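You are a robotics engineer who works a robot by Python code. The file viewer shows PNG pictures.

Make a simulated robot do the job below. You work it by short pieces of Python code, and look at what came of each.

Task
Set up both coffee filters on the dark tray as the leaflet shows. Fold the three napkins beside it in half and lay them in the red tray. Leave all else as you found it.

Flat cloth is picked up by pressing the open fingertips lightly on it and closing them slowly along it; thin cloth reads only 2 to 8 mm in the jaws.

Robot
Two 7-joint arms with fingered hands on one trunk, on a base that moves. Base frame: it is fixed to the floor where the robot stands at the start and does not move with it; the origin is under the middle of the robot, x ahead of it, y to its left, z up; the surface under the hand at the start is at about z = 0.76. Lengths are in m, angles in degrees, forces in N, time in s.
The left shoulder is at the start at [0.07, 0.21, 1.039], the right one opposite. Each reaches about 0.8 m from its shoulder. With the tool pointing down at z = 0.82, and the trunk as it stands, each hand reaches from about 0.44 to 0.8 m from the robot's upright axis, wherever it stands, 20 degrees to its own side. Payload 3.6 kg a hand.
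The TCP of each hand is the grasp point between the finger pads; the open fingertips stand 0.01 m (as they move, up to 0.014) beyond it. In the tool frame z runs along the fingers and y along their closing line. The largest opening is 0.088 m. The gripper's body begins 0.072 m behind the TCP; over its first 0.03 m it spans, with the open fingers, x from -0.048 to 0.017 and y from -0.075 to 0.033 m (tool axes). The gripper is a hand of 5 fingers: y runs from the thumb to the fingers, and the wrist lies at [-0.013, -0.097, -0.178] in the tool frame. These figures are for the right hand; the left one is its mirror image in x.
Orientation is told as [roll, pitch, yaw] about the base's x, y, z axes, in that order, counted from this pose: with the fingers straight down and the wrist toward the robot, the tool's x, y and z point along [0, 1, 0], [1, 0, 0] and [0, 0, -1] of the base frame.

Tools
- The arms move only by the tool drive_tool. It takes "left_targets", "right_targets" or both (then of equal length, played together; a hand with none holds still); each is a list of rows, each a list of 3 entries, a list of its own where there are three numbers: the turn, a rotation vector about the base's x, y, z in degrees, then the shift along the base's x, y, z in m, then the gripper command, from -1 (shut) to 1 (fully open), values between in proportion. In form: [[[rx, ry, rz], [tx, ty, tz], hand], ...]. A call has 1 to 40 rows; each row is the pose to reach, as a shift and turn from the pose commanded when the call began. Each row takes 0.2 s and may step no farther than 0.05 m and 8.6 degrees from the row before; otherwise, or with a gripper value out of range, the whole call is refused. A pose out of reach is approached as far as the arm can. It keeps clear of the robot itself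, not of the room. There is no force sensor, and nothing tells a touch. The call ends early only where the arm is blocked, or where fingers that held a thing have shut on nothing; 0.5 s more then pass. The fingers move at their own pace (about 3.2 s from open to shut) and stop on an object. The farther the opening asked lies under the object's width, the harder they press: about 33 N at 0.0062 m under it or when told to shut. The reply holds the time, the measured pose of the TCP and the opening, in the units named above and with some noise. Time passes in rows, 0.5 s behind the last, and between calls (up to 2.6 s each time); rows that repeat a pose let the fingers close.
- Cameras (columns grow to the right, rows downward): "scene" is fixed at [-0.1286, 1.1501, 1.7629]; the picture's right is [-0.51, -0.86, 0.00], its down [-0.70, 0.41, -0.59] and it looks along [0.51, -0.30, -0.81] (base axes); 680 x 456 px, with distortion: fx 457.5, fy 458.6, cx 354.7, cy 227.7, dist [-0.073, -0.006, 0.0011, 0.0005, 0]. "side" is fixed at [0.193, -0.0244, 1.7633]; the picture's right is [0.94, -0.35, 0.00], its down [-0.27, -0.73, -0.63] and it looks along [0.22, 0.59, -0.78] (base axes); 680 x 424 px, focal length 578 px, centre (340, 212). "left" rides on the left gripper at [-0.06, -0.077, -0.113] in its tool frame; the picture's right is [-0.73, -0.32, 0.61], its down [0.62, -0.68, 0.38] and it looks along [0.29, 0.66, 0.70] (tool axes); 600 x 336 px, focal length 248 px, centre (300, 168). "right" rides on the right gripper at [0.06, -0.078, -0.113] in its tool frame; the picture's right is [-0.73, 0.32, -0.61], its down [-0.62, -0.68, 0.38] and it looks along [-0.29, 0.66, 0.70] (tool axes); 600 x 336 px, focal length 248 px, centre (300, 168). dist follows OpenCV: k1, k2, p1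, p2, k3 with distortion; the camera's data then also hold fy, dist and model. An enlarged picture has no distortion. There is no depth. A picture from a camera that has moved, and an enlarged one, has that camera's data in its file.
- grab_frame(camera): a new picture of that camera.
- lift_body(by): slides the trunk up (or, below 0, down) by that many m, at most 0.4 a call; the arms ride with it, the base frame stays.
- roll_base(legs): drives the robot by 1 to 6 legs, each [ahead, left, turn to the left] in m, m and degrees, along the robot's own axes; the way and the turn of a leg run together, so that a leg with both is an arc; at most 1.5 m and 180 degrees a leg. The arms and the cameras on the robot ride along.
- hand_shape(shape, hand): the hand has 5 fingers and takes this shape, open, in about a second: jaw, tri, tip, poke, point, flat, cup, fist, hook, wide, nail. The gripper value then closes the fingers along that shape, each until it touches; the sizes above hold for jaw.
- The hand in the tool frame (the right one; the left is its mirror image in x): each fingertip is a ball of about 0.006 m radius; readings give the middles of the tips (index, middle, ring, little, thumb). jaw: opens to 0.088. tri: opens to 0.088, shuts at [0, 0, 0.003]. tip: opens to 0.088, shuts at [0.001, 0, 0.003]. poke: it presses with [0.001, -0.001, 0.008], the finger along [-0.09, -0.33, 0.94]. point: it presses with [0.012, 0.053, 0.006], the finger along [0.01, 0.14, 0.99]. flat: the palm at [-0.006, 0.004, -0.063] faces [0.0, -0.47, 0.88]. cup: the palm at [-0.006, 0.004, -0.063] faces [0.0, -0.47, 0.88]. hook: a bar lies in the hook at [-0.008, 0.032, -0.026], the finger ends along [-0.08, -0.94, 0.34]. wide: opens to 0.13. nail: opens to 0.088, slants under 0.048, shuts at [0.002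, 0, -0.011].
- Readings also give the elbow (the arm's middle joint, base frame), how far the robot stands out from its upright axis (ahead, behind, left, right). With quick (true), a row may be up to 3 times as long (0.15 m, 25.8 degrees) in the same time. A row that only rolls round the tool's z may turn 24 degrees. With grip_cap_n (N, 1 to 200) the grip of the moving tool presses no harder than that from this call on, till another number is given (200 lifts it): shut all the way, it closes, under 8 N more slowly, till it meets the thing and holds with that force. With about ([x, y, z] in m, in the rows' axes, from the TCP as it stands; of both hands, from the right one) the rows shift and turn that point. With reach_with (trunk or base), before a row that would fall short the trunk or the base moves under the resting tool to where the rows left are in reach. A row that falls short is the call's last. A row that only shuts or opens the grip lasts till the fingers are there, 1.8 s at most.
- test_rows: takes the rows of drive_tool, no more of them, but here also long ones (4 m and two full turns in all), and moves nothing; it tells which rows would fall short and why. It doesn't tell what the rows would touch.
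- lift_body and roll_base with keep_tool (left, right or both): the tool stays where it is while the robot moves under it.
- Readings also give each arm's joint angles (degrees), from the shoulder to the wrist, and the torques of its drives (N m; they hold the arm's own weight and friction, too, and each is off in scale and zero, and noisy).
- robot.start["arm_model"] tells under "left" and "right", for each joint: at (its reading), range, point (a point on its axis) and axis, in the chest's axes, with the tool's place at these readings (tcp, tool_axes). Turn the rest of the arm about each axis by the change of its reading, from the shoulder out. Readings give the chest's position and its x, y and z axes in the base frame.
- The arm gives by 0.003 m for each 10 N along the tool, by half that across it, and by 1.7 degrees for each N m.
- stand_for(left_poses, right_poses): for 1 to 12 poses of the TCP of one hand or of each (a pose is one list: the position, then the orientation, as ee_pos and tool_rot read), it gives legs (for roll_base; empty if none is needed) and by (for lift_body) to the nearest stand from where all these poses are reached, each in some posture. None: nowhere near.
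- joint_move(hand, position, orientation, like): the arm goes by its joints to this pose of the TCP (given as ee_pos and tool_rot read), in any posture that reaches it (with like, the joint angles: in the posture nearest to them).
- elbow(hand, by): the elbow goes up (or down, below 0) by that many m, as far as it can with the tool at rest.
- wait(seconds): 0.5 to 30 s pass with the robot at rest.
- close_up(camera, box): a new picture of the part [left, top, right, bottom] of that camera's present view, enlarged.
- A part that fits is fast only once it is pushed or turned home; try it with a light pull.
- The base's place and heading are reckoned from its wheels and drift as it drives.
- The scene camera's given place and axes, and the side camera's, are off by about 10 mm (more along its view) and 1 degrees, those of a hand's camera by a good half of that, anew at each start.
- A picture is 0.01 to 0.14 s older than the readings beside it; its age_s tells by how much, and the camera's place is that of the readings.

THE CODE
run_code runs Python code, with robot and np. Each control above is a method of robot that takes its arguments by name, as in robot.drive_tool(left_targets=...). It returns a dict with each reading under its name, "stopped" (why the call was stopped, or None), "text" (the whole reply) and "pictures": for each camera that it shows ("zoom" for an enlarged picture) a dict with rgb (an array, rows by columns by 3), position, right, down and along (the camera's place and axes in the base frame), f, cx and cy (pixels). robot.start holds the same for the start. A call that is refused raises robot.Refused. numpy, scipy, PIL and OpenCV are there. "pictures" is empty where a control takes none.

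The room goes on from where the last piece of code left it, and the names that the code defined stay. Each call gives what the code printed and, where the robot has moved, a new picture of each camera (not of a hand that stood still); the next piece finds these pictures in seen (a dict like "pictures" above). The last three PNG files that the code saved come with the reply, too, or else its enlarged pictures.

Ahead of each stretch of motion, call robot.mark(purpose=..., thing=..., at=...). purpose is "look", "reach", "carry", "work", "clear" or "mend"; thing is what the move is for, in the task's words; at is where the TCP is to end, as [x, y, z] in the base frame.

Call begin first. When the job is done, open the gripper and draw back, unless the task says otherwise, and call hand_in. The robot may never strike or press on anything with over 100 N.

Request:
begin()

```text
The code runs in /workdir/runs/start0.
t: 0.0
left_ee_pos: [0.1823, 0.5476, 0.8922]
left_tool_rot: [-0.1, 0.1, 0.0]
left_gripper_width: 0.0876
left_shape: jaw
left_fingertips: [[-0.0052, 0.0493, 0.0021], [0.009, 0.0499, 0.0024], [0.0235, 0.0502, 0.0], [0.0359, 0.0479, -0.0161], [-0.0004, -0.0498, 0.0003]]
left_joint angles: [84.6, 145.7, -83.5, 119.9, 113.4, -57.8, -30.5]
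left_joint torques: [-3.93, 1.67, 6.02, -0.19, 0.26, 0.46, -0.04]
left_elbow: [-0.166, 0.407, 1.065]
right_ee_pos: [0.4675, 0.077, 0.9361]
right_tool_rot: [0.1, 0.1, 0.0]
right_gripper_width: 0.0878
right_shape: jaw
right_fingertips: [[0.0056, 0.0479, 0.0024], [-0.0092, 0.0495, 0.0032], [-0.0234, 0.0506, -0.0001], [-0.036, 0.048, -0.0161], [0.0001, -0.0498, 0.001]]
right_joint angles: [129.0, 3.8, -114.1, 104.6, -94.2, 66.1, -78.7]
right_joint torques: [13.23, 1.22, 5.72, -3.29, -0.26, -0.16, 0.07]
right_elbow: [0.317, -0.204, 1.224]
trunk travel left (down, up): [-0.575, 0.365]
robot x, y, heading: [-0.0016, -0.0008, -0.1]
stands out: [0.53, 0.27, 0.61, 0.28]
chest position: [0.001, 0.0018, 1.0388]
chest axes: [[1.0, 0.0, -0.001], [0.0, 1.0, -0.0018], [0.001, 0.0018, 1.0]]
at 0 s; pictures: scene, right, left, side
```

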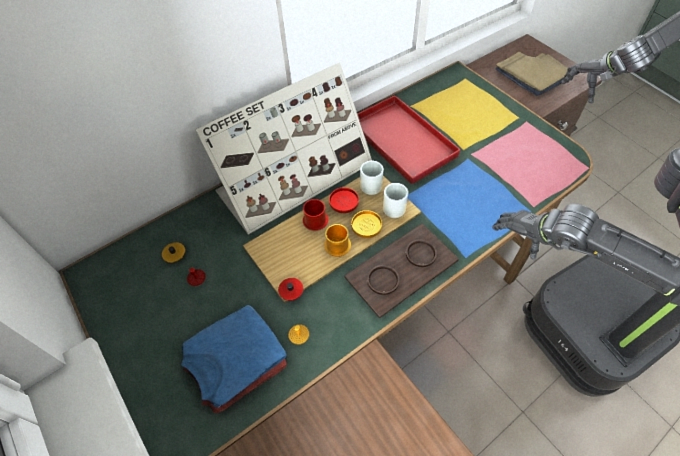

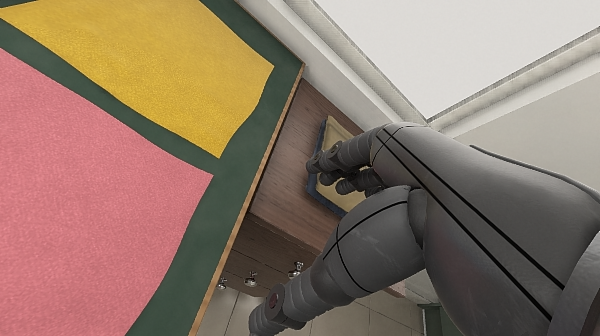

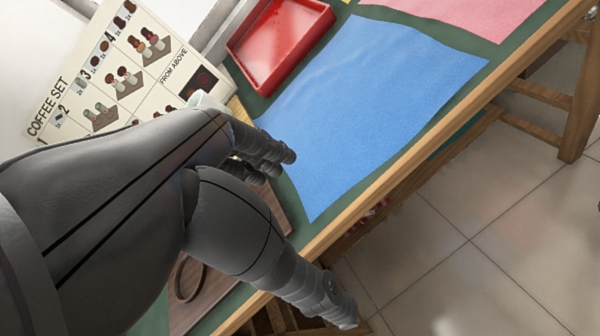

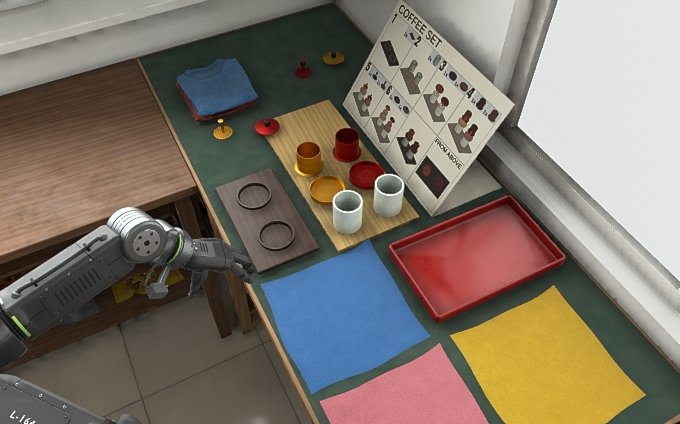

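```python
import numpy as np
from PIL import Image
print(robot.start.keys())
for k,v in robot.start['pictures'].items():
    print(k,{a:(b if a!='rgb' else b.shape) for a,b in v.items()})
r=robot.close_up(camera='scene',box=[190,55,380,240])
print(r['text'])
z=r['pictures']['zoom'];print({a:(b if a!='rgb' else b.shape) for a,b in z.items()})
Image.fromarray(z['rgb']).save('a.png')
r=robot.close_up(camera='side',box=[335,0,525,220])
Image.fromarray(r['pictures']['zoom']['rgb']).save('b.png')
r=robot.close_up(camera='side',box=[200,100,420,280])
Image.fromarray(r['pictures']['zoom']['rgb']).save('c.png')
print(robot.start['arm_model'])
```

```text
dict_keys(['stopped', 'text', 't', 'left_ee_pos', 'left_tool_rot', 'left_gripper_width', 'left_shape', 'left_fingertips', 'left_joint angles', 'left_joint torques', 'left_elbow', 'right_ee_pos', 'right_tool_rot', 'right_gripper_width', 'right_shape', 'right_fingertips', 'right_joint angles', 'right_joint torques', 'right_elbow', 'trunk travel left (down, up)', 'robot x, y, heading', 'stands out', 'chest position', 'chest axes', 'pictures', 'arm_model'])
scene {'position': array([-0.1286,  1.1501,  1.7629]), 'right': array([-0.5092, -0.8606,  0.    ]), 'down': array([-0.6966,  0.4122, -0.5872]), 'along': array([ 0.5054, -0.299 , -0.8094]), 'f': 457.5, 'cx': 354.7, 'cy': 227.7, 'fy': 458.6, 'dist': array([-0.073 , -0.006 ,  0.0011,  0.0005,  0.    ]), 'model': 'radial', 'age_s': 0.046, 'rgb': (456, 680, 3)}
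right {'position': array([0.3898, 0.1374, 1.0489]), 'right': array([ 0.3248, -0.726 ,  0.6062]), 'down': array([-0.6819, -0.6239, -0.3818]), 'along': array([ 0.6554, -0.2893, -0.6977]), 'f': 248.3, 'cx': 300.0, 'cy': 168.0, 'age_s': 0.028, 'rgb': (336, 600, 3)}
left {'position': array([0.1048, 0.4876, 1.0055]), 'right': array([-0.3238, -0.7277, -0.6045]), 'down': array([-0.6826,  0.6222, -0.3833]), 'along': array([ 0.6551,  0.2886, -0.6983]), 'f': 248.3, 'cx': 300.0, 'cy': 168.0, 'age_s': 0.028, 'rgb': (336, 600, 3)}
side {'position': array([ 0.193 , -0.0244,  1.7633]), 'right': array([ 0.9368, -0.3499,  0.    ]), 'down': array([-0.2725, -0.7297, -0.6272]), 'along': array([ 0.2194,  0.5875, -0.7789]), 'f': 578.2, 'cx': 340.0, 'cy': 212.0, 'age_s': 0.032, 'rgb': (424, 680, 3)}
2.41 times; it has an f, cx and cy of its own
{'position': array([-0.1286,  1.1501,  1.7629]), 'right': array([-0.5092, -0.8606,  0.    ]), 'down': array([-0.6966,  0.4122, -0.5872]), 'along': array([ 0.5054, -0.299 , -0.8094]), 'f': 1103.9, 'cx': 512.4, 'cy': 425.6, 'age_s': 0.046, 'rgb': (455, 680, 3)}
{'left': {'at': [84.57, 145.69, -83.46, 119.93, 113.36, -57.84, -30.51], 'range': [[-66.0, 170.0], [-23.0, 147.0], [-147.0, 147.0], [2.0, 144.0], [-164.0, 164.0], [-81.0, 81.0], [-172.0, 172.0]], 'point': [[0.069, 0.1405, 0.0005], [0.069, 0.2084, 0.0006], [-0.0067, 0.2603, 0.0078], [-0.1668, 0.4052, 0.0265], [-0.0951, 0.4714, 0.0307], [0.0836, 0.5565, 0.0337], [0.1167, 0.5567, -0.0102]], 'axis': [[0.0, -1.0, -0.0018], [0.0937, -0.0018, 0.9956], [0.8224, -0.5635, -0.0784], [-0.0292, 0.0958, -0.995], [-0.9027, -0.43, -0.0149], [0.4056, -0.8621, 0.3036], [-0.6019, -0.002, 0.7986]], 'slides': [False, False, False, False, False, False, False], 'tcp': [0.1805, 0.5444, -0.1442], 'tool_axes': [[-0.0002, 1.0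, 0.0024], [1.0, 0.0002, 0.0001], [0.0001, 0.0024, -1.0]]}, 'right': {'at': [129.04, 3.83, -114.11, 104.56, -94.23, 66.13, -78.73], 'range': [[-66.0, 170.0], [-23.0, 147.0], [-147.0, 147.0], [2.0, 144.0], [-164.0, 164.0], [-81.0, 81.0], [-172.0, 172.0]], 'point': [[0.069, -0.1442, 0.0], [0.069, -0.2121, -0.0002], [0.1402, -0.2184, 0.0577], [0.3154, -0.2065, 0.1848], [0.3488, -0.1179, 0.1608], [0.3687, 0.0601, 0.0763], [0.4018, 0.0604, 0.0324]], 'axis': [[0.0, -1.0, -0.0018], [0.6307, 0.0014, -0.776], [0.7743, -0.0679, 0.6291], [-0.5545, 0.4063, 0.7263], [0.1005, 0.899, -0.4262], [-0.7829, -0.1929, -0.5914], [0.6021, 0.0044, -0.7984]], 'slides': [False, False, False, False, False, False, False], 'tcp': [0.4656, 0.0737, -0.1014], 'tool_axes': [[-0.0005, 1.0, 0.0051], [1.0, 0.0005, 0.0003], [0.0003, 0.0051, -1.0]]}}
at 0 s; pictures: a.png, b.png, c.png
```

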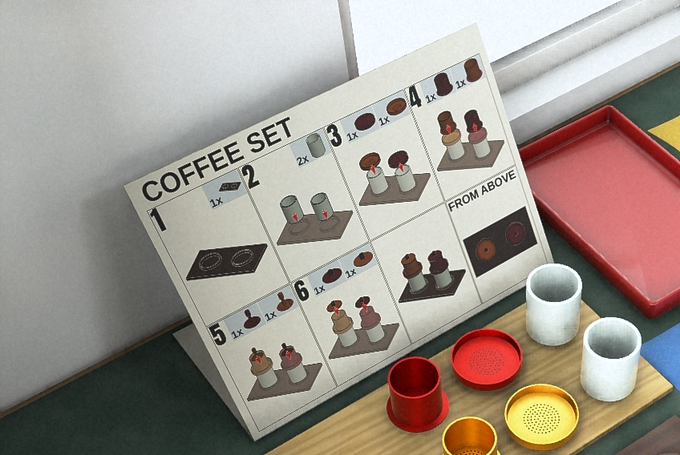

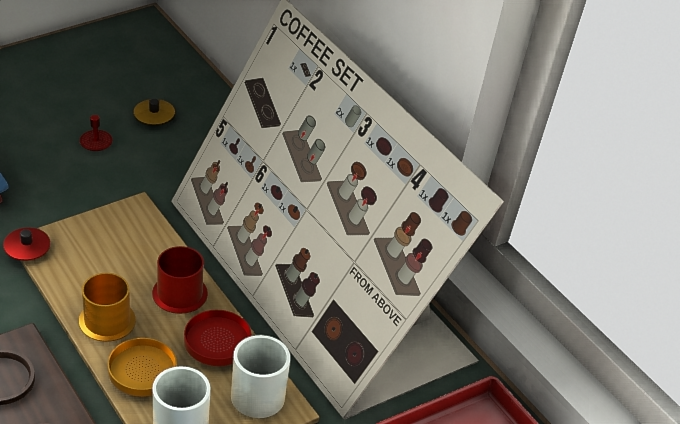

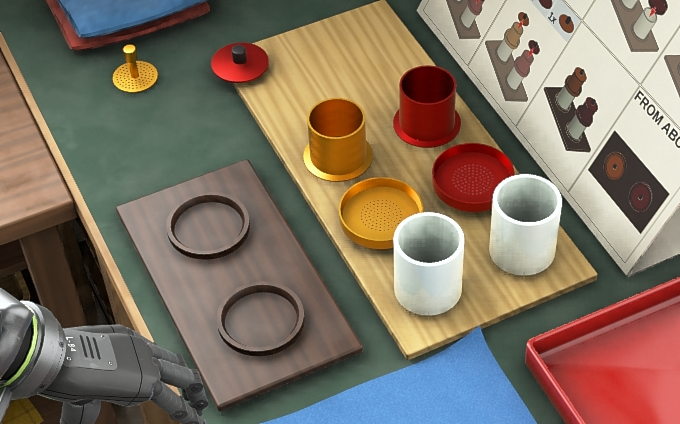

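```python
def zoom(cam,box,name=None,up=1):
    r=robot.close_up(camera=cam,box=list(map(int,box)))
    z=r['pictures']['zoom']
    if name:
        im=Image.fromarray(z['rgb'])
        if up!=1: im=im.resize((int(im.width*up),int(im.height*up)),Image.LANCZOS)
        im.save(name)
    return z
zoom('scene',[200,95,300,175],'a.png',1.6)
zoom('scene',[268,75,365,150],'b.png',1.6)
zoom('scene',[222,150,320,230],'c.png',1.6)
```

```text
at 0 s; pictures: a.png, b.png, c.png
```

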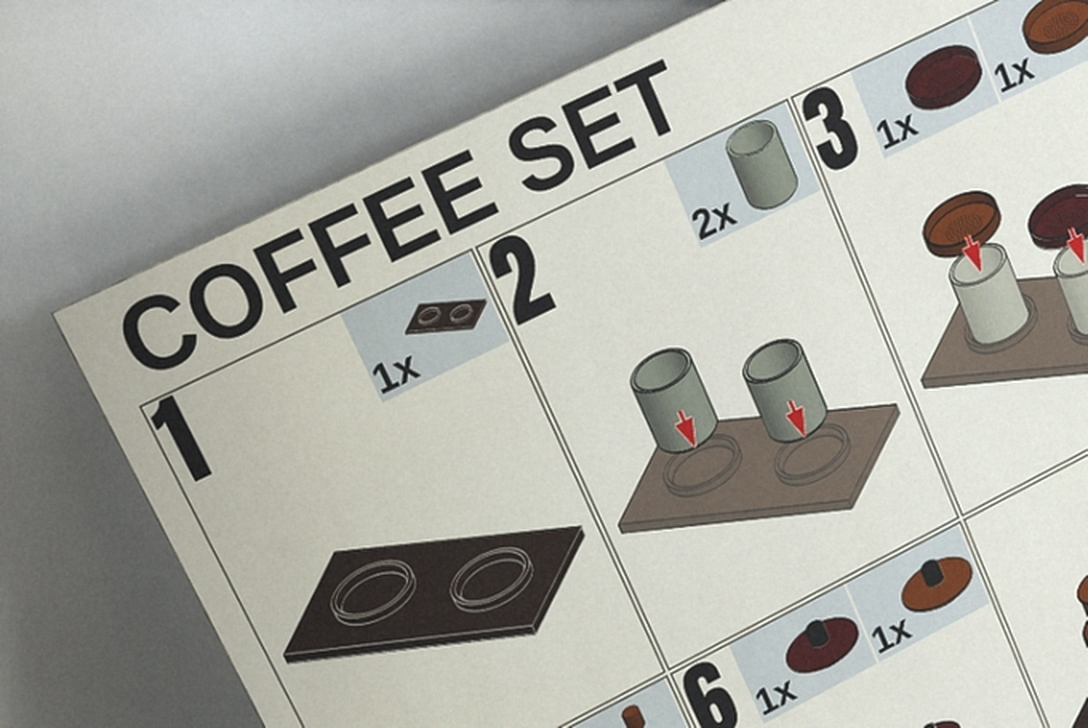

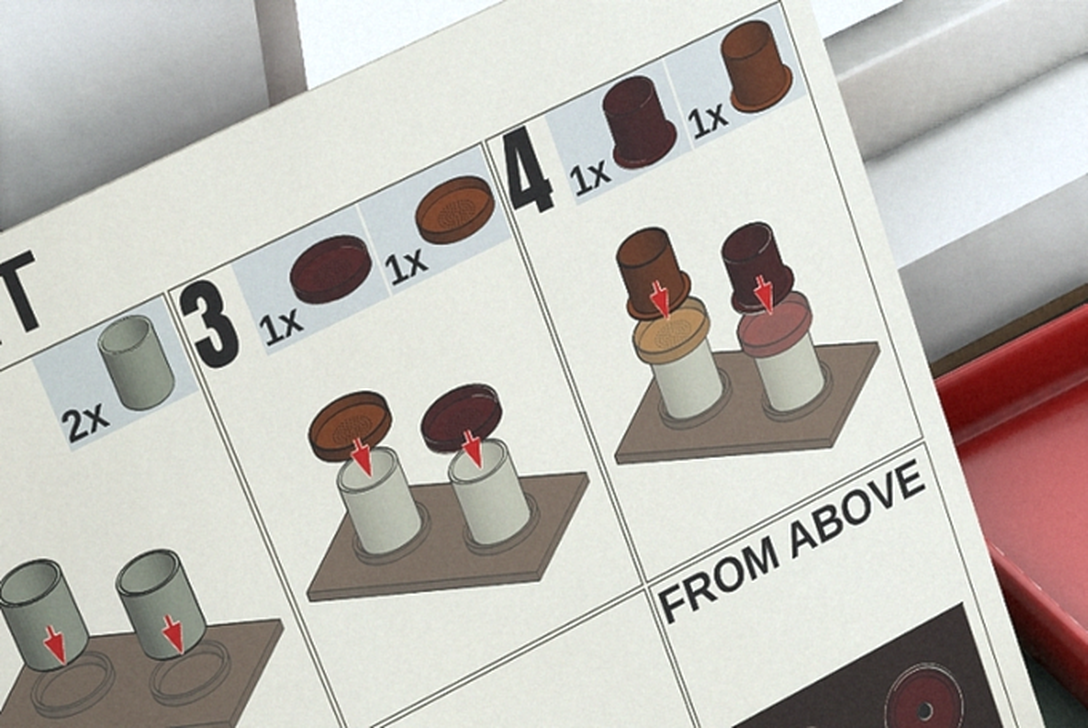

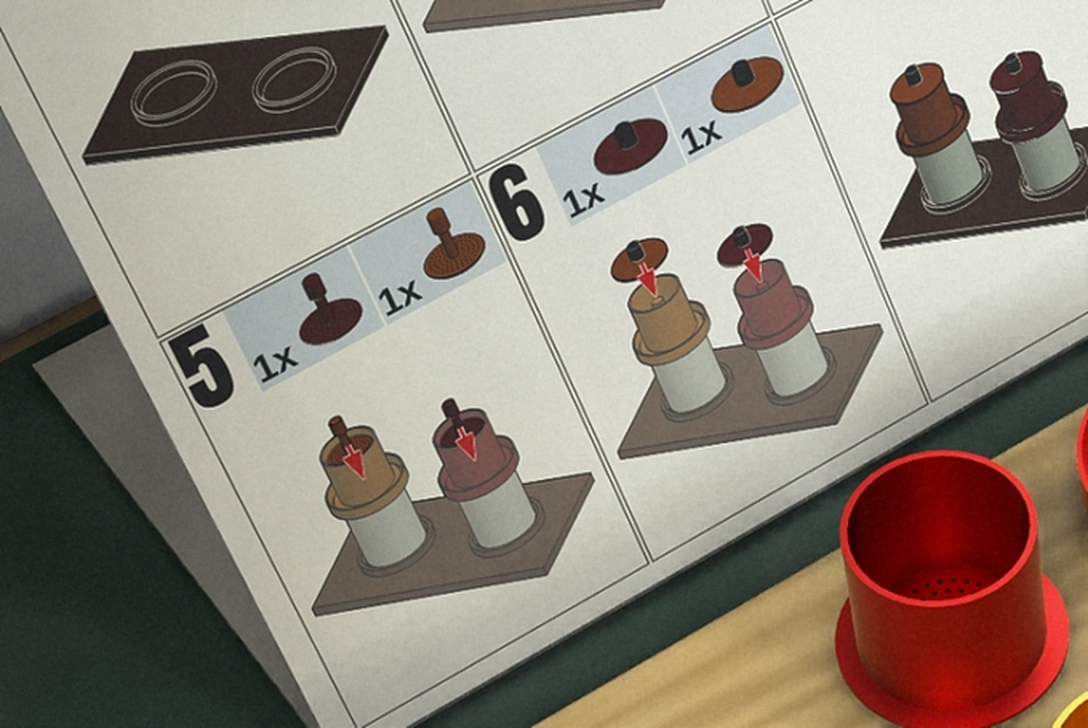

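```python
zoom('scene',[295,115,375,190],'a.png',1.6)
zoom('side',[385,115,475,205],'b.png',1.6)
zoom('side',[345,50,435,150],'c.png',1.6)
```

```text
at 0 s; pictures: a.png, b.png, c.png
```

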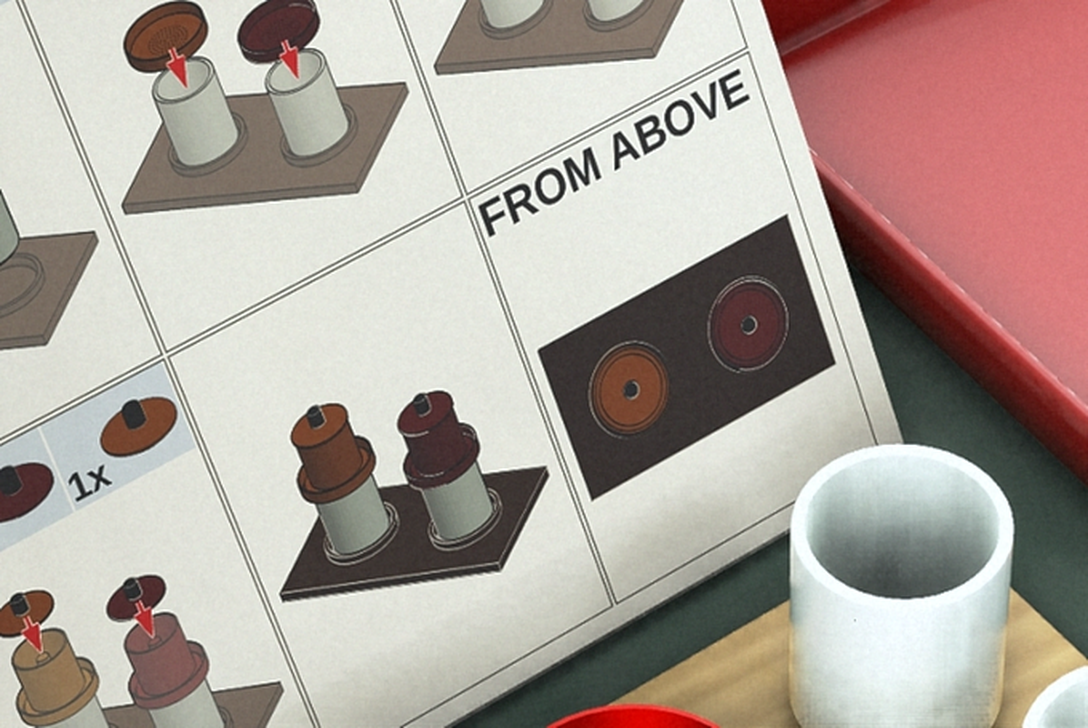

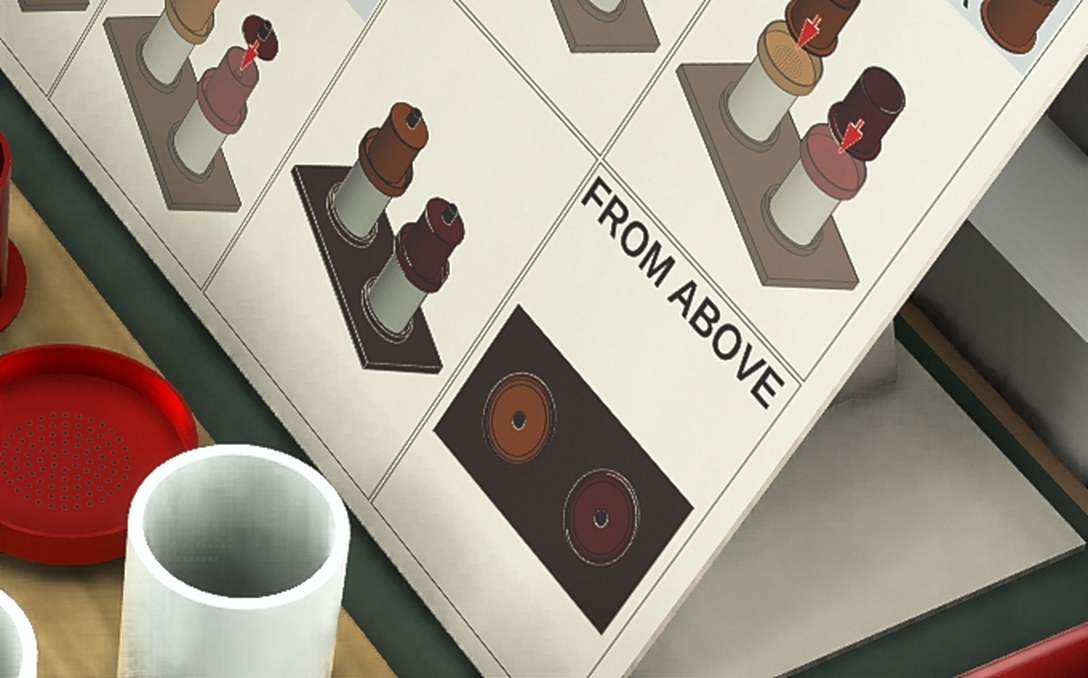

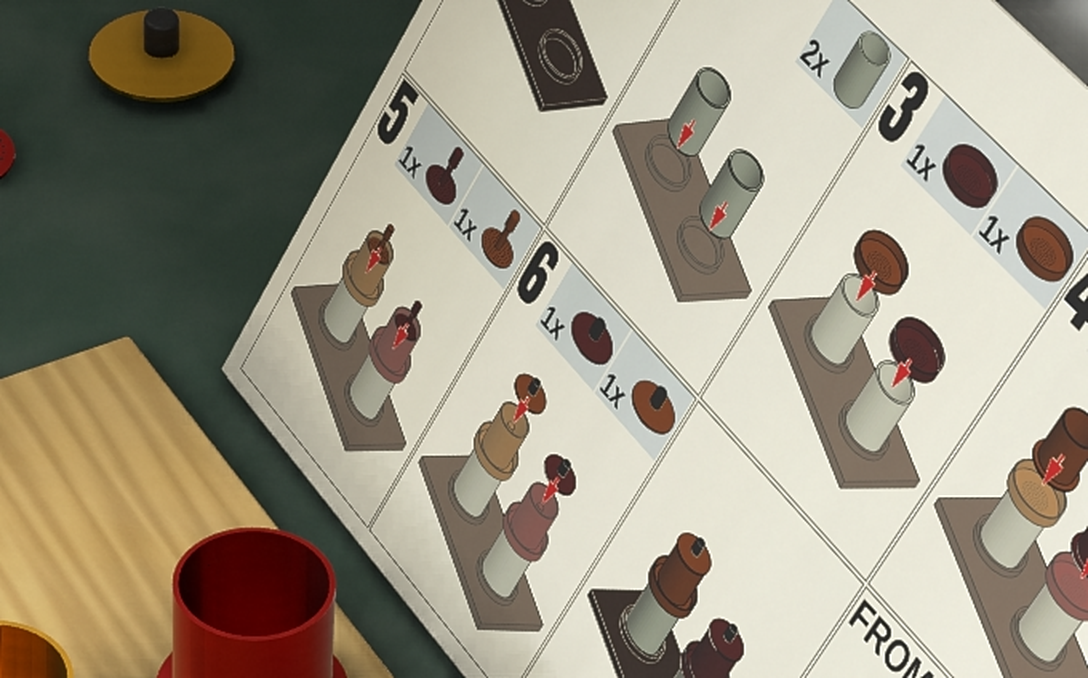

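```python
import cv2
def ray(c,u,v):
    fy=c.get('fy',c['f'])
    x=(u-c['cx'])/c['f']; y=(v-c['cy'])/fy
    if 'dist' in c and c['dist'] is not None:
        K=np.array([[c['f'],0,c['cx']],[0,fy,c['cy']],[0,0,1.]])
        x,y=cv2.undistortPoints(np.array([[[u,v]]],float),K,np.array(c['dist'],float))[0,0]
    d=np.array(c['right'])*x+np.array(c['down'])*y+np.array(c['along'])
    return np.array(c['position'],float),d/np.linalg.norm(d)
def onz(c,u,v,z):
    o,d=ray(c,u,v); return o+d*(z-o[2])/d[2]
def proj(c,P):
    P=np.atleast_2d(P)-np.array(c['position'])
    X=P@np.array(c['right']);Y=P@np.array(c['down']);Z=P@np.array(c['along'])
    x=X/Z;y=Y/Z
    if 'dist' in c and c['dist'] is not None:
        k1,k2,p1,p2,k3=c['dist'];r2=x*x+y*y;g=1+k1*r2+k2*r2**2+k3*r2**3
        x,y=x*g+2*p1*x*y+p2*(r2+2*x*x), y*g+p1*(r2+2*y*y)+2*p2*x*y
    return np.stack([c['cx']+c['f']*x,c['cy']+c.get('fy',c['f'])*y],-1)
def tri(*obs):
    A=np.zeros((3,3));b=np.zeros(3);rs=[]
    for c,u,v in obs:
        o,d=ray(c,u,v);M=np.eye(3)-np.outer(d,d);A+=M;b+=M@o;rs.append((o,M))
    p=np.linalg.solve(A,b)
    return p,[float(np.linalg.norm(M@(p-o))) for o,M in rs]
S0=robot.start['pictures']
Z={}
Z['sc1']=zoom('scene',[290,150,420,260],'a.png',1.6)
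Z['sd1']=zoom('side',[280,115,420,255],'b.png',1.6)
Z['sc2']=zoom('scene',[335,215,470,325],'c.png',1.6)
for k in Z: print(k,Z[k]['f'],Z[k]['rgb'].shape)
```

```text
sc1 1891.7 (455, 680, 3)
sd1 1751.3 (424, 680, 3)
sc2 1885.5 (455, 680, 3)
at 0 s; pictures: a.png, b.png, c.png
```

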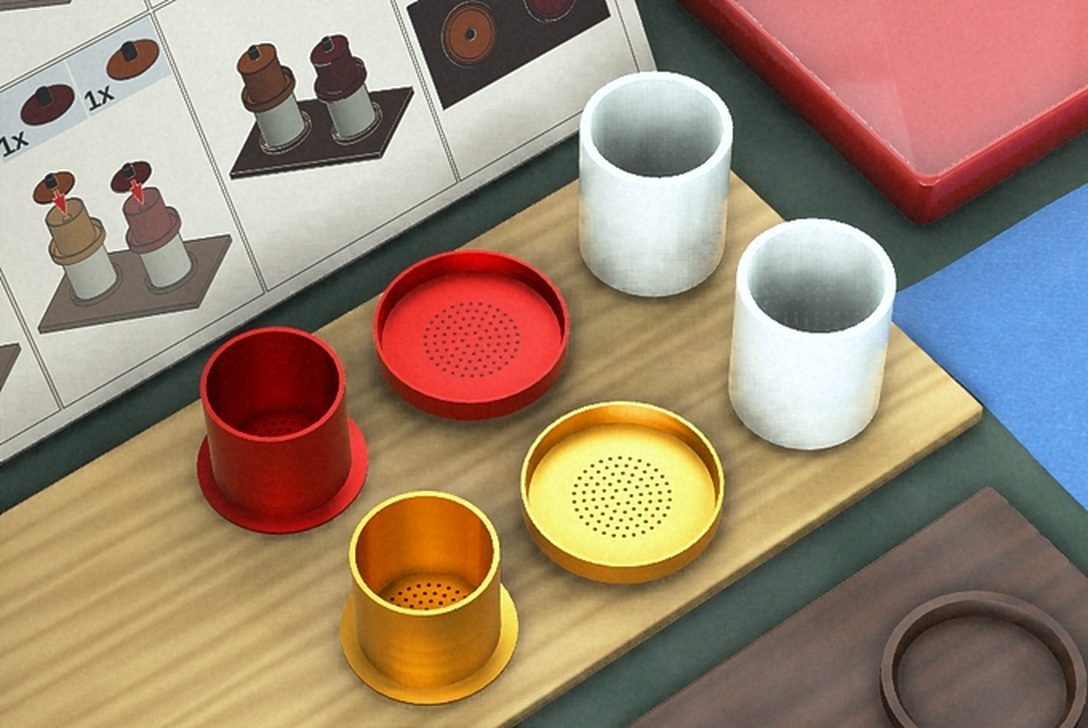

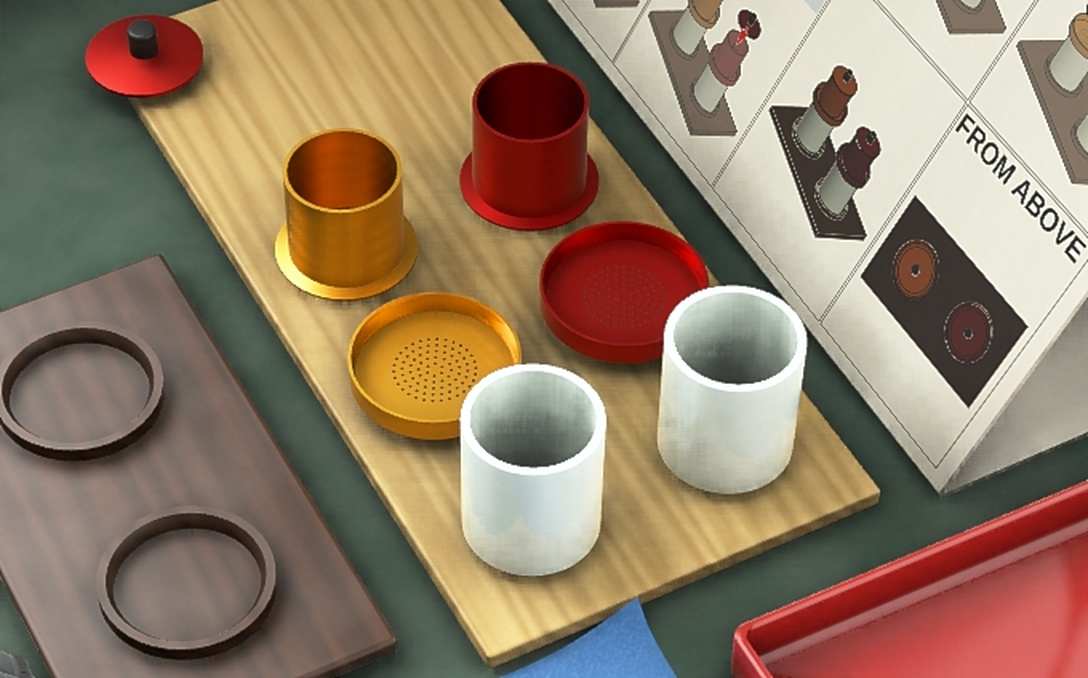

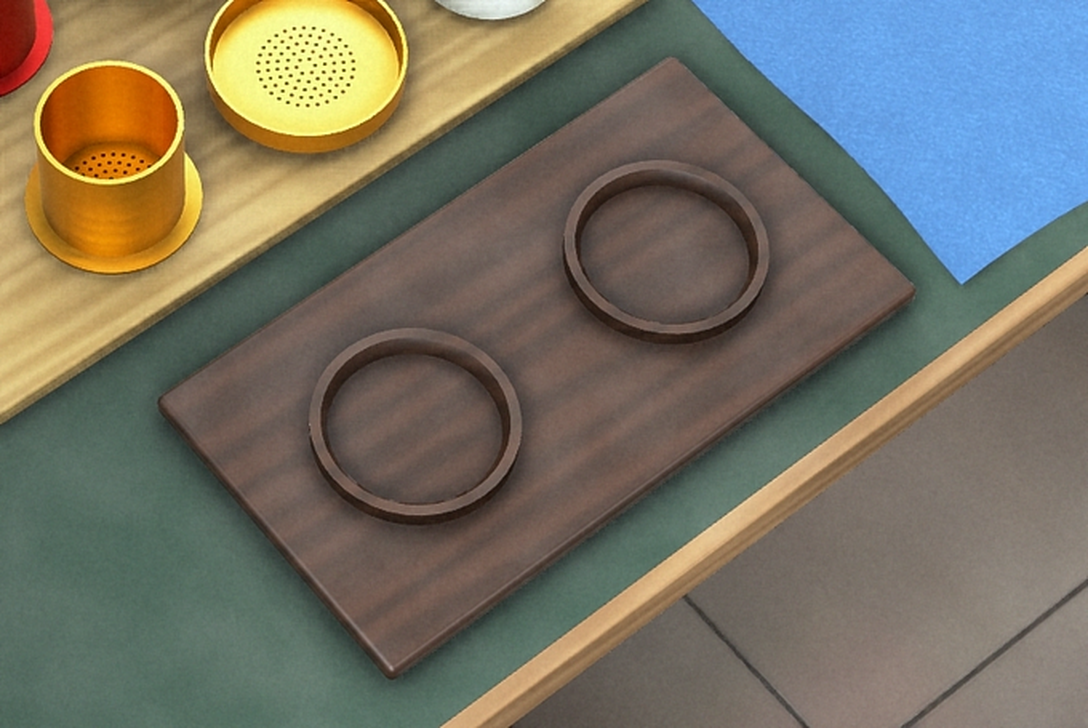

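```python
Z['sc3']=zoom('scene',[150,230,330,355],'a.png',1.6)
Z['sd3']=zoom('side',[200,40,360,145],'b.png',1.6)
Z['sd2']=zoom('side',[205,160,345,280],'c.png',1.6)
```

```text
at 0 s; pictures: a.png, b.png, c.png
```

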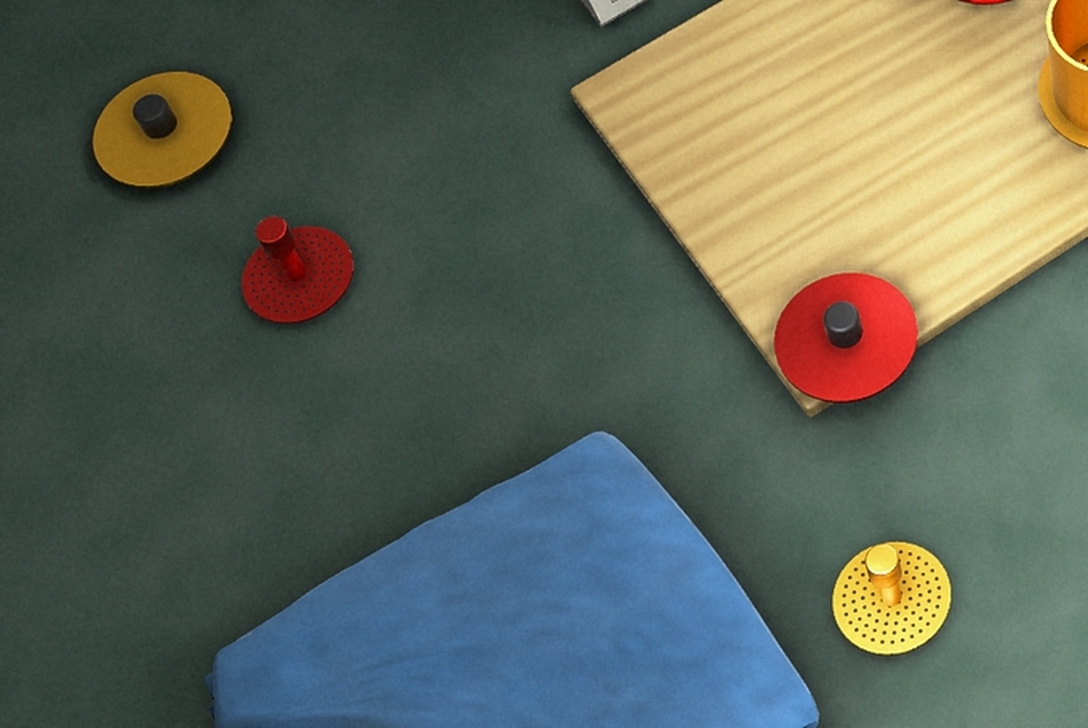

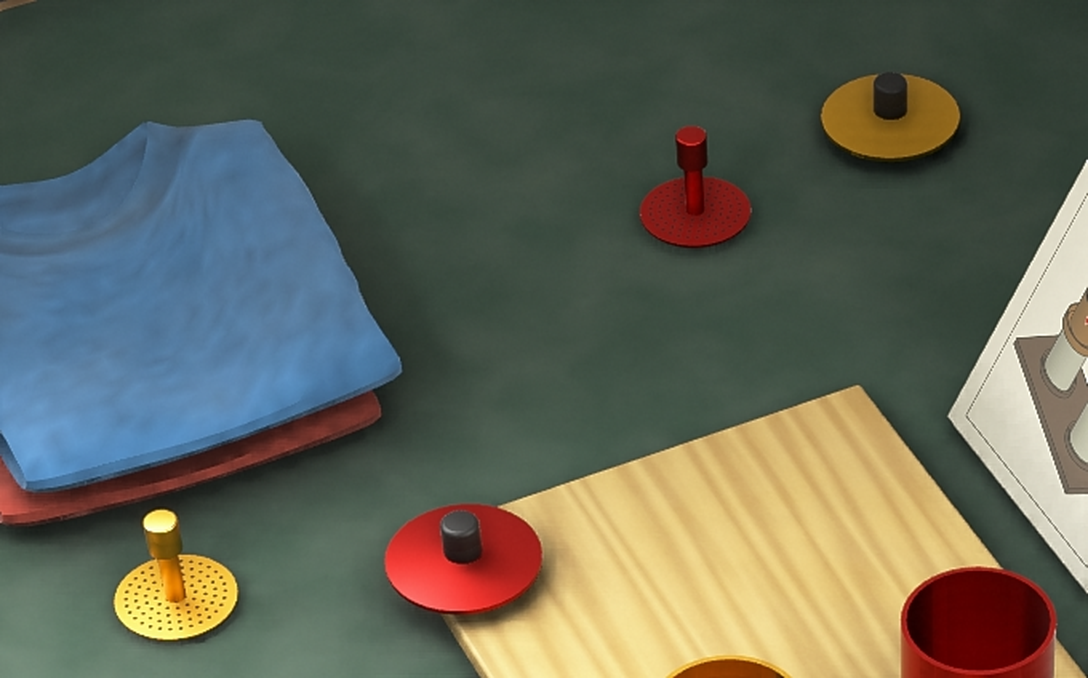

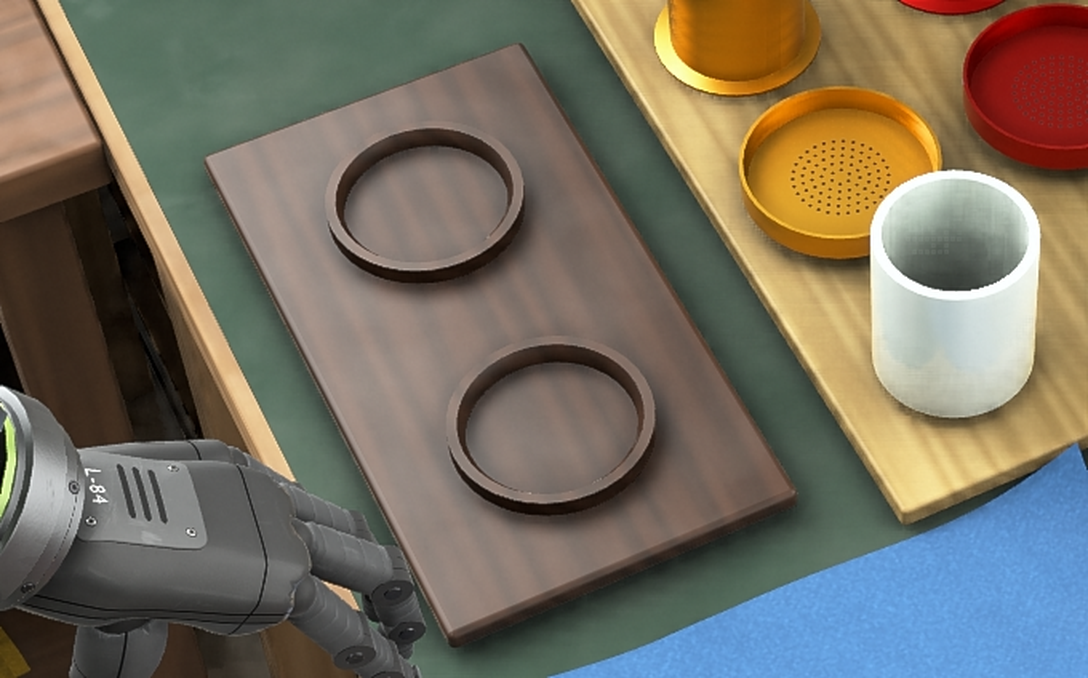

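```python
Z['sc4']=zoom('scene',[350,60,610,270],'a.png',1.6)
Z['sd4']=zoom('side',[240,180,660,424],'b.png',1.6)
Image.fromarray(S0['left']['rgb']).resize((1200,672),Image.LANCZOS).save('c.png')
```

```text
at 0 s; pictures: a.png, b.png, c.png
```

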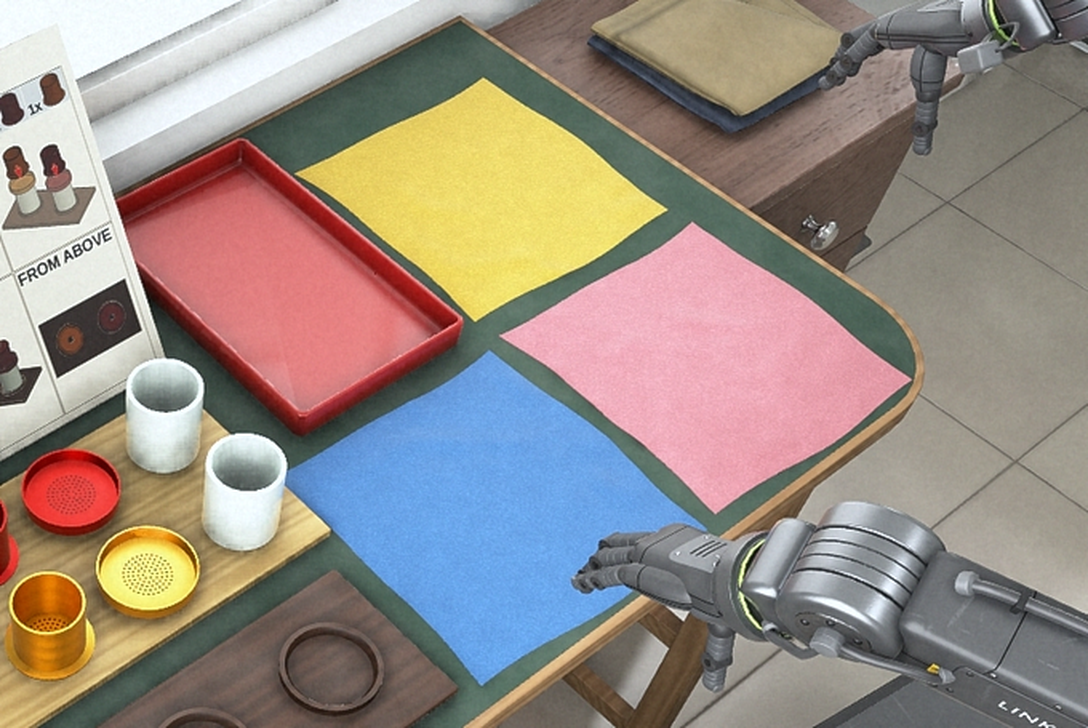

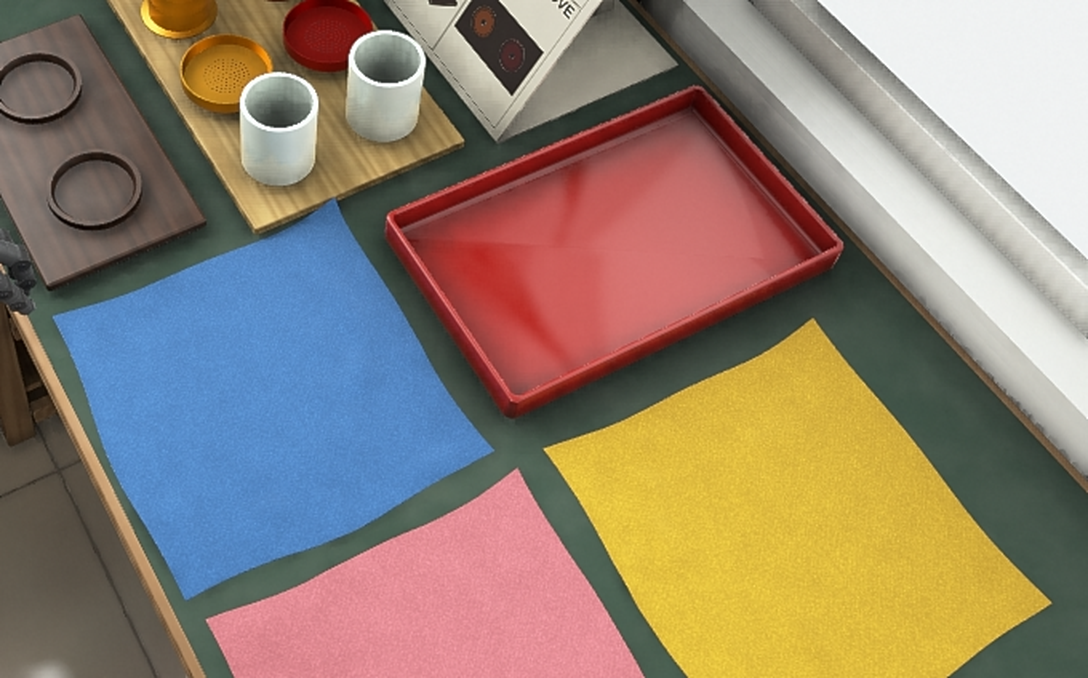

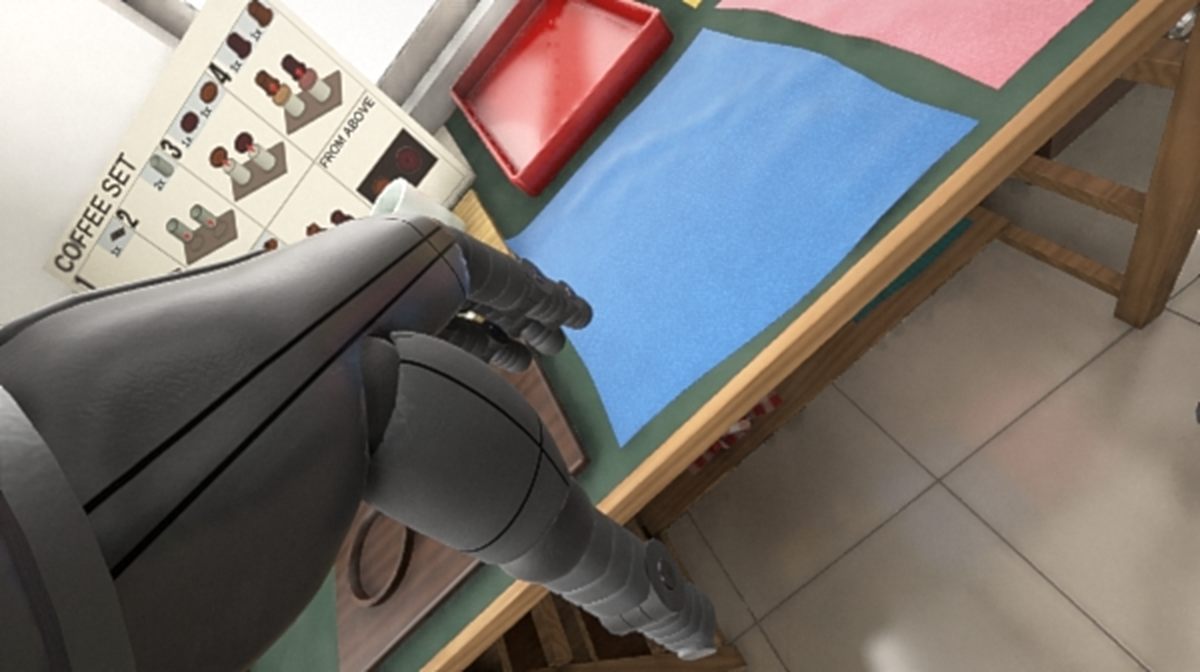

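```python
np.set_printoptions(precision=4,suppress=True,linewidth=160)
def U(k,u,v,s=1.6): return (Z[k],(u+.5)/s-.5,(v+.5)/s-.5)
L0=S0['left'];R0=S0['right']
def UL(u,v): return (L0,(u+.5)/2-.5,(v+.5)/2-.5)
pts={
'y_mp':[U('sc4',475,321),U('sd4',544,449)],
'y_pp':[U('sc4',294,174),U('sd4',814,319)],
'y_pm':[U('sc4',484,78),U('sd4',1051,603),(R0,274,66)],
'y_mm':[U('sc4',667,210),(R0,219,158)],
'p_pp':[U('sc4',499,336),U('sd4',518,468),UL(716,6)],
'p_pm':[U('sc4',692,222),(R0,213,175)],
'p_mp':[U('sc4',717,513),U('sd4',206,619),UL(999,89)],
'b_pm':[U('sc4',489,350),U('sd4',494,451),UL(704,29)],
'b_mp':[U('sc4',483,686),U('sd4',53,316),UL(621,447)],
'b_mm':[U('sd4',186,599),UL(978,122)],
'b_pp':[U('sd4',335,198),UL(507,241),U('sc1',896,293)],
'dt_pm':[U('sc2',673,58),U('sd2',796,490)],
'dt_mm':[U('sc2',915,289),U('sd2',452,638)],
'dt_mp':[U('sc2',392,672),U('sd2',205,160)],
'dt_pp':[U('sc2',159,402),U('sd2',520,43)],
'bd_mm':[U('sc1',982,408),U('sd1',489,659)],
'bd_pp':[U('sc3',572,90),U('sd3',859,386)],
'glid_top':[U('sc3',150,106),U('sd3',890,82)],
'rlid_top':[U('sc3',842,316),U('sd3',460,522)],
'rpr_top':[U('sc3',272,228),U('sd3',691,134)],
'gpr_top':[U('sc3',882,558),U('sd3',161,519)],
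'cupA_top':[U('sc1',816,280),U('sd1',533,419)],
'cupB_top':[U('sc1',656,128),U('sd1',734,338)],
'gch_top':[U('sc1',425,553),U('sd1',343,170)],
'rch_top':[U('sc1',273,383),U('sd1',531,101)],
'gs_c':[U('sc1',621,497),U('sd1',436,369)],
'rs_c':[U('sc1',472,339),U('sd1',623,294)],
'ringR':[U('sc2',666,247),U('sd2',551,421)],
'ringL':[U('sc2',415,421),U('sd2',425,196)],
'rt_mp':[U('sc4',302,415),U('sd4',388,215)],
'rt_mm':[U('sc4',461,320),U('sd4',512,403)],
'rt_pm':[U('sc4',243,139),U('sd4',842,245)],
}
for k,o in pts.items():
    p,e=tri(*o);print(k,p,np.round(e,4))
print(onz(*U('sc4',911,380),0.76))
```

```text
y_mp [0.5555 0.3643 0.7949] [0.0024 0.0024]
y_pp [0.798  0.3901 0.7958] [0.0048 0.0048]
y_pm [0.8156 0.1489 0.7875] [0.0176 0.0046 0.0216]
y_mm [0.5625 0.1303 0.8045] [0.0105 0.0105]
p_pp [0.5341 0.3603 0.7772] [0.0141 0.0032 0.0138]
p_pm [0.5369 0.1246 0.8086] [0.0094 0.0094]
p_mp [0.2867 0.336  0.7786] [0.0127 0.0036 0.0138]
b_pm [0.5245 0.3789 0.7764] [0.0148 0.0028 0.0145]
b_mp [0.2527 0.5978 0.7818] [0.0067 0.0052 0.0108]
b_mm [0.2804 0.3587 0.7631] [0.0037 0.0037]
b_pp [0.4936 0.6179 0.7886] [0.0069 0.0166 0.0134]
dt_pm [0.3945 0.6338 0.7974] [0.0005 0.0005]
dt_mm [0.2608 0.6174 0.7952] [0.0003 0.0003]
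dt_mp [0.23   0.8703 0.7916] [0.0009 0.0009]
dt_pp [0.3641 0.8867 0.7928] [0.0011 0.0011]
bd_mm [0.429  0.612  0.7956] [0.0018 0.0018]
bd_pp [0.5711 1.0656 0.7923] [0.0027 0.0027]
glid_top [0.6443 1.2283 0.8082] [0.0036 0.0036]
rlid_top [0.3947 1.0158 0.8173] [0.0013 0.0013]
rpr_top [0.5475 1.2021 0.8239] [0.0026 0.0026]
gpr_top [0.2896 1.0494 0.823 ] [0.0008 0.0008]
cupA_top [0.4707 0.6715 0.8689] [0.0016 0.0016]
cupB_top [0.5676 0.6833 0.8702] [0.0027 0.0027]
gch_top [0.4487 0.858  0.8474] [0.0015 0.0015]
rch_top [0.5462 0.8696 0.8489] [0.0024 0.0024]
gs_c [0.4601 0.7647 0.8042] [0.0017 0.0017]
rs_c [0.5566 0.7762 0.8066] [0.0025 0.0025]
ringR [0.3199 0.6909 0.8028] [0.0009 0.0009]
ringL [0.3053 0.8129 0.8018] [0.0009 0.0009]
rt_mp [0.5251 0.5751 0.8184] [0.0023 0.0023]
rt_mm [0.5429 0.3946 0.8202] [0.0039 0.0039]
rt_pm [0.8366 0.426  0.8253] [0.0046 0.0046]
[0.3263 0.0476 0.76  ]
at 0 s; pictures: none, as the robot has not moved
```

```python
from scipy.spatial.transform import Rotation as Rot
from PIL import ImageDraw
R_0=np.array([[0,1,0],[1,0,0],[0,0,-1.]]).T
def Rtool(rpy): return Rot.from_euler('xyz',rpy,degrees=True).as_matrix()@R_0
def tips(r,h):
    return np.array(r[h+'_ee_pos'])+np.array(r[h+'_fingertips'])@Rtool(r[h+'_tool_rot']).T
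def show(z,P=None,name='a.png',up=1.6,col='lime',rad=3,lines=None):
    im=Image.fromarray(z['rgb']);im=im.resize((int(im.width*up),int(im.height*up)),Image.LANCZOS)
    d=ImageDraw.Draw(im)
    if P is not None and len(P):
        for u,v in (proj(z,P)+.5)*up-.5: d.ellipse([u-rad,v-rad,u+rad,v+rad],outline=col)
    if lines is not None:
        for l in lines:
            q=(proj(z,l)+.5)*up-.5
            d.line([tuple(x) for x in q],fill=col)
    im.save(name)
st=robot.start
Z['scL']=zoom('scene',[480,195,570,265]);show(Z['scL'],tips(st,'left'),'a.png')
Z['scR']=zoom('scene',[545,45,635,115]);show(Z['scR'],tips(st,'right'),'b.png')
Z['sdL']=zoom('side',[140,225,270,315]);show(Z['sdL'],tips(st,'left'),'c.png')
```

```text
at 0 s; pictures: a.png, b.png, c.png
```

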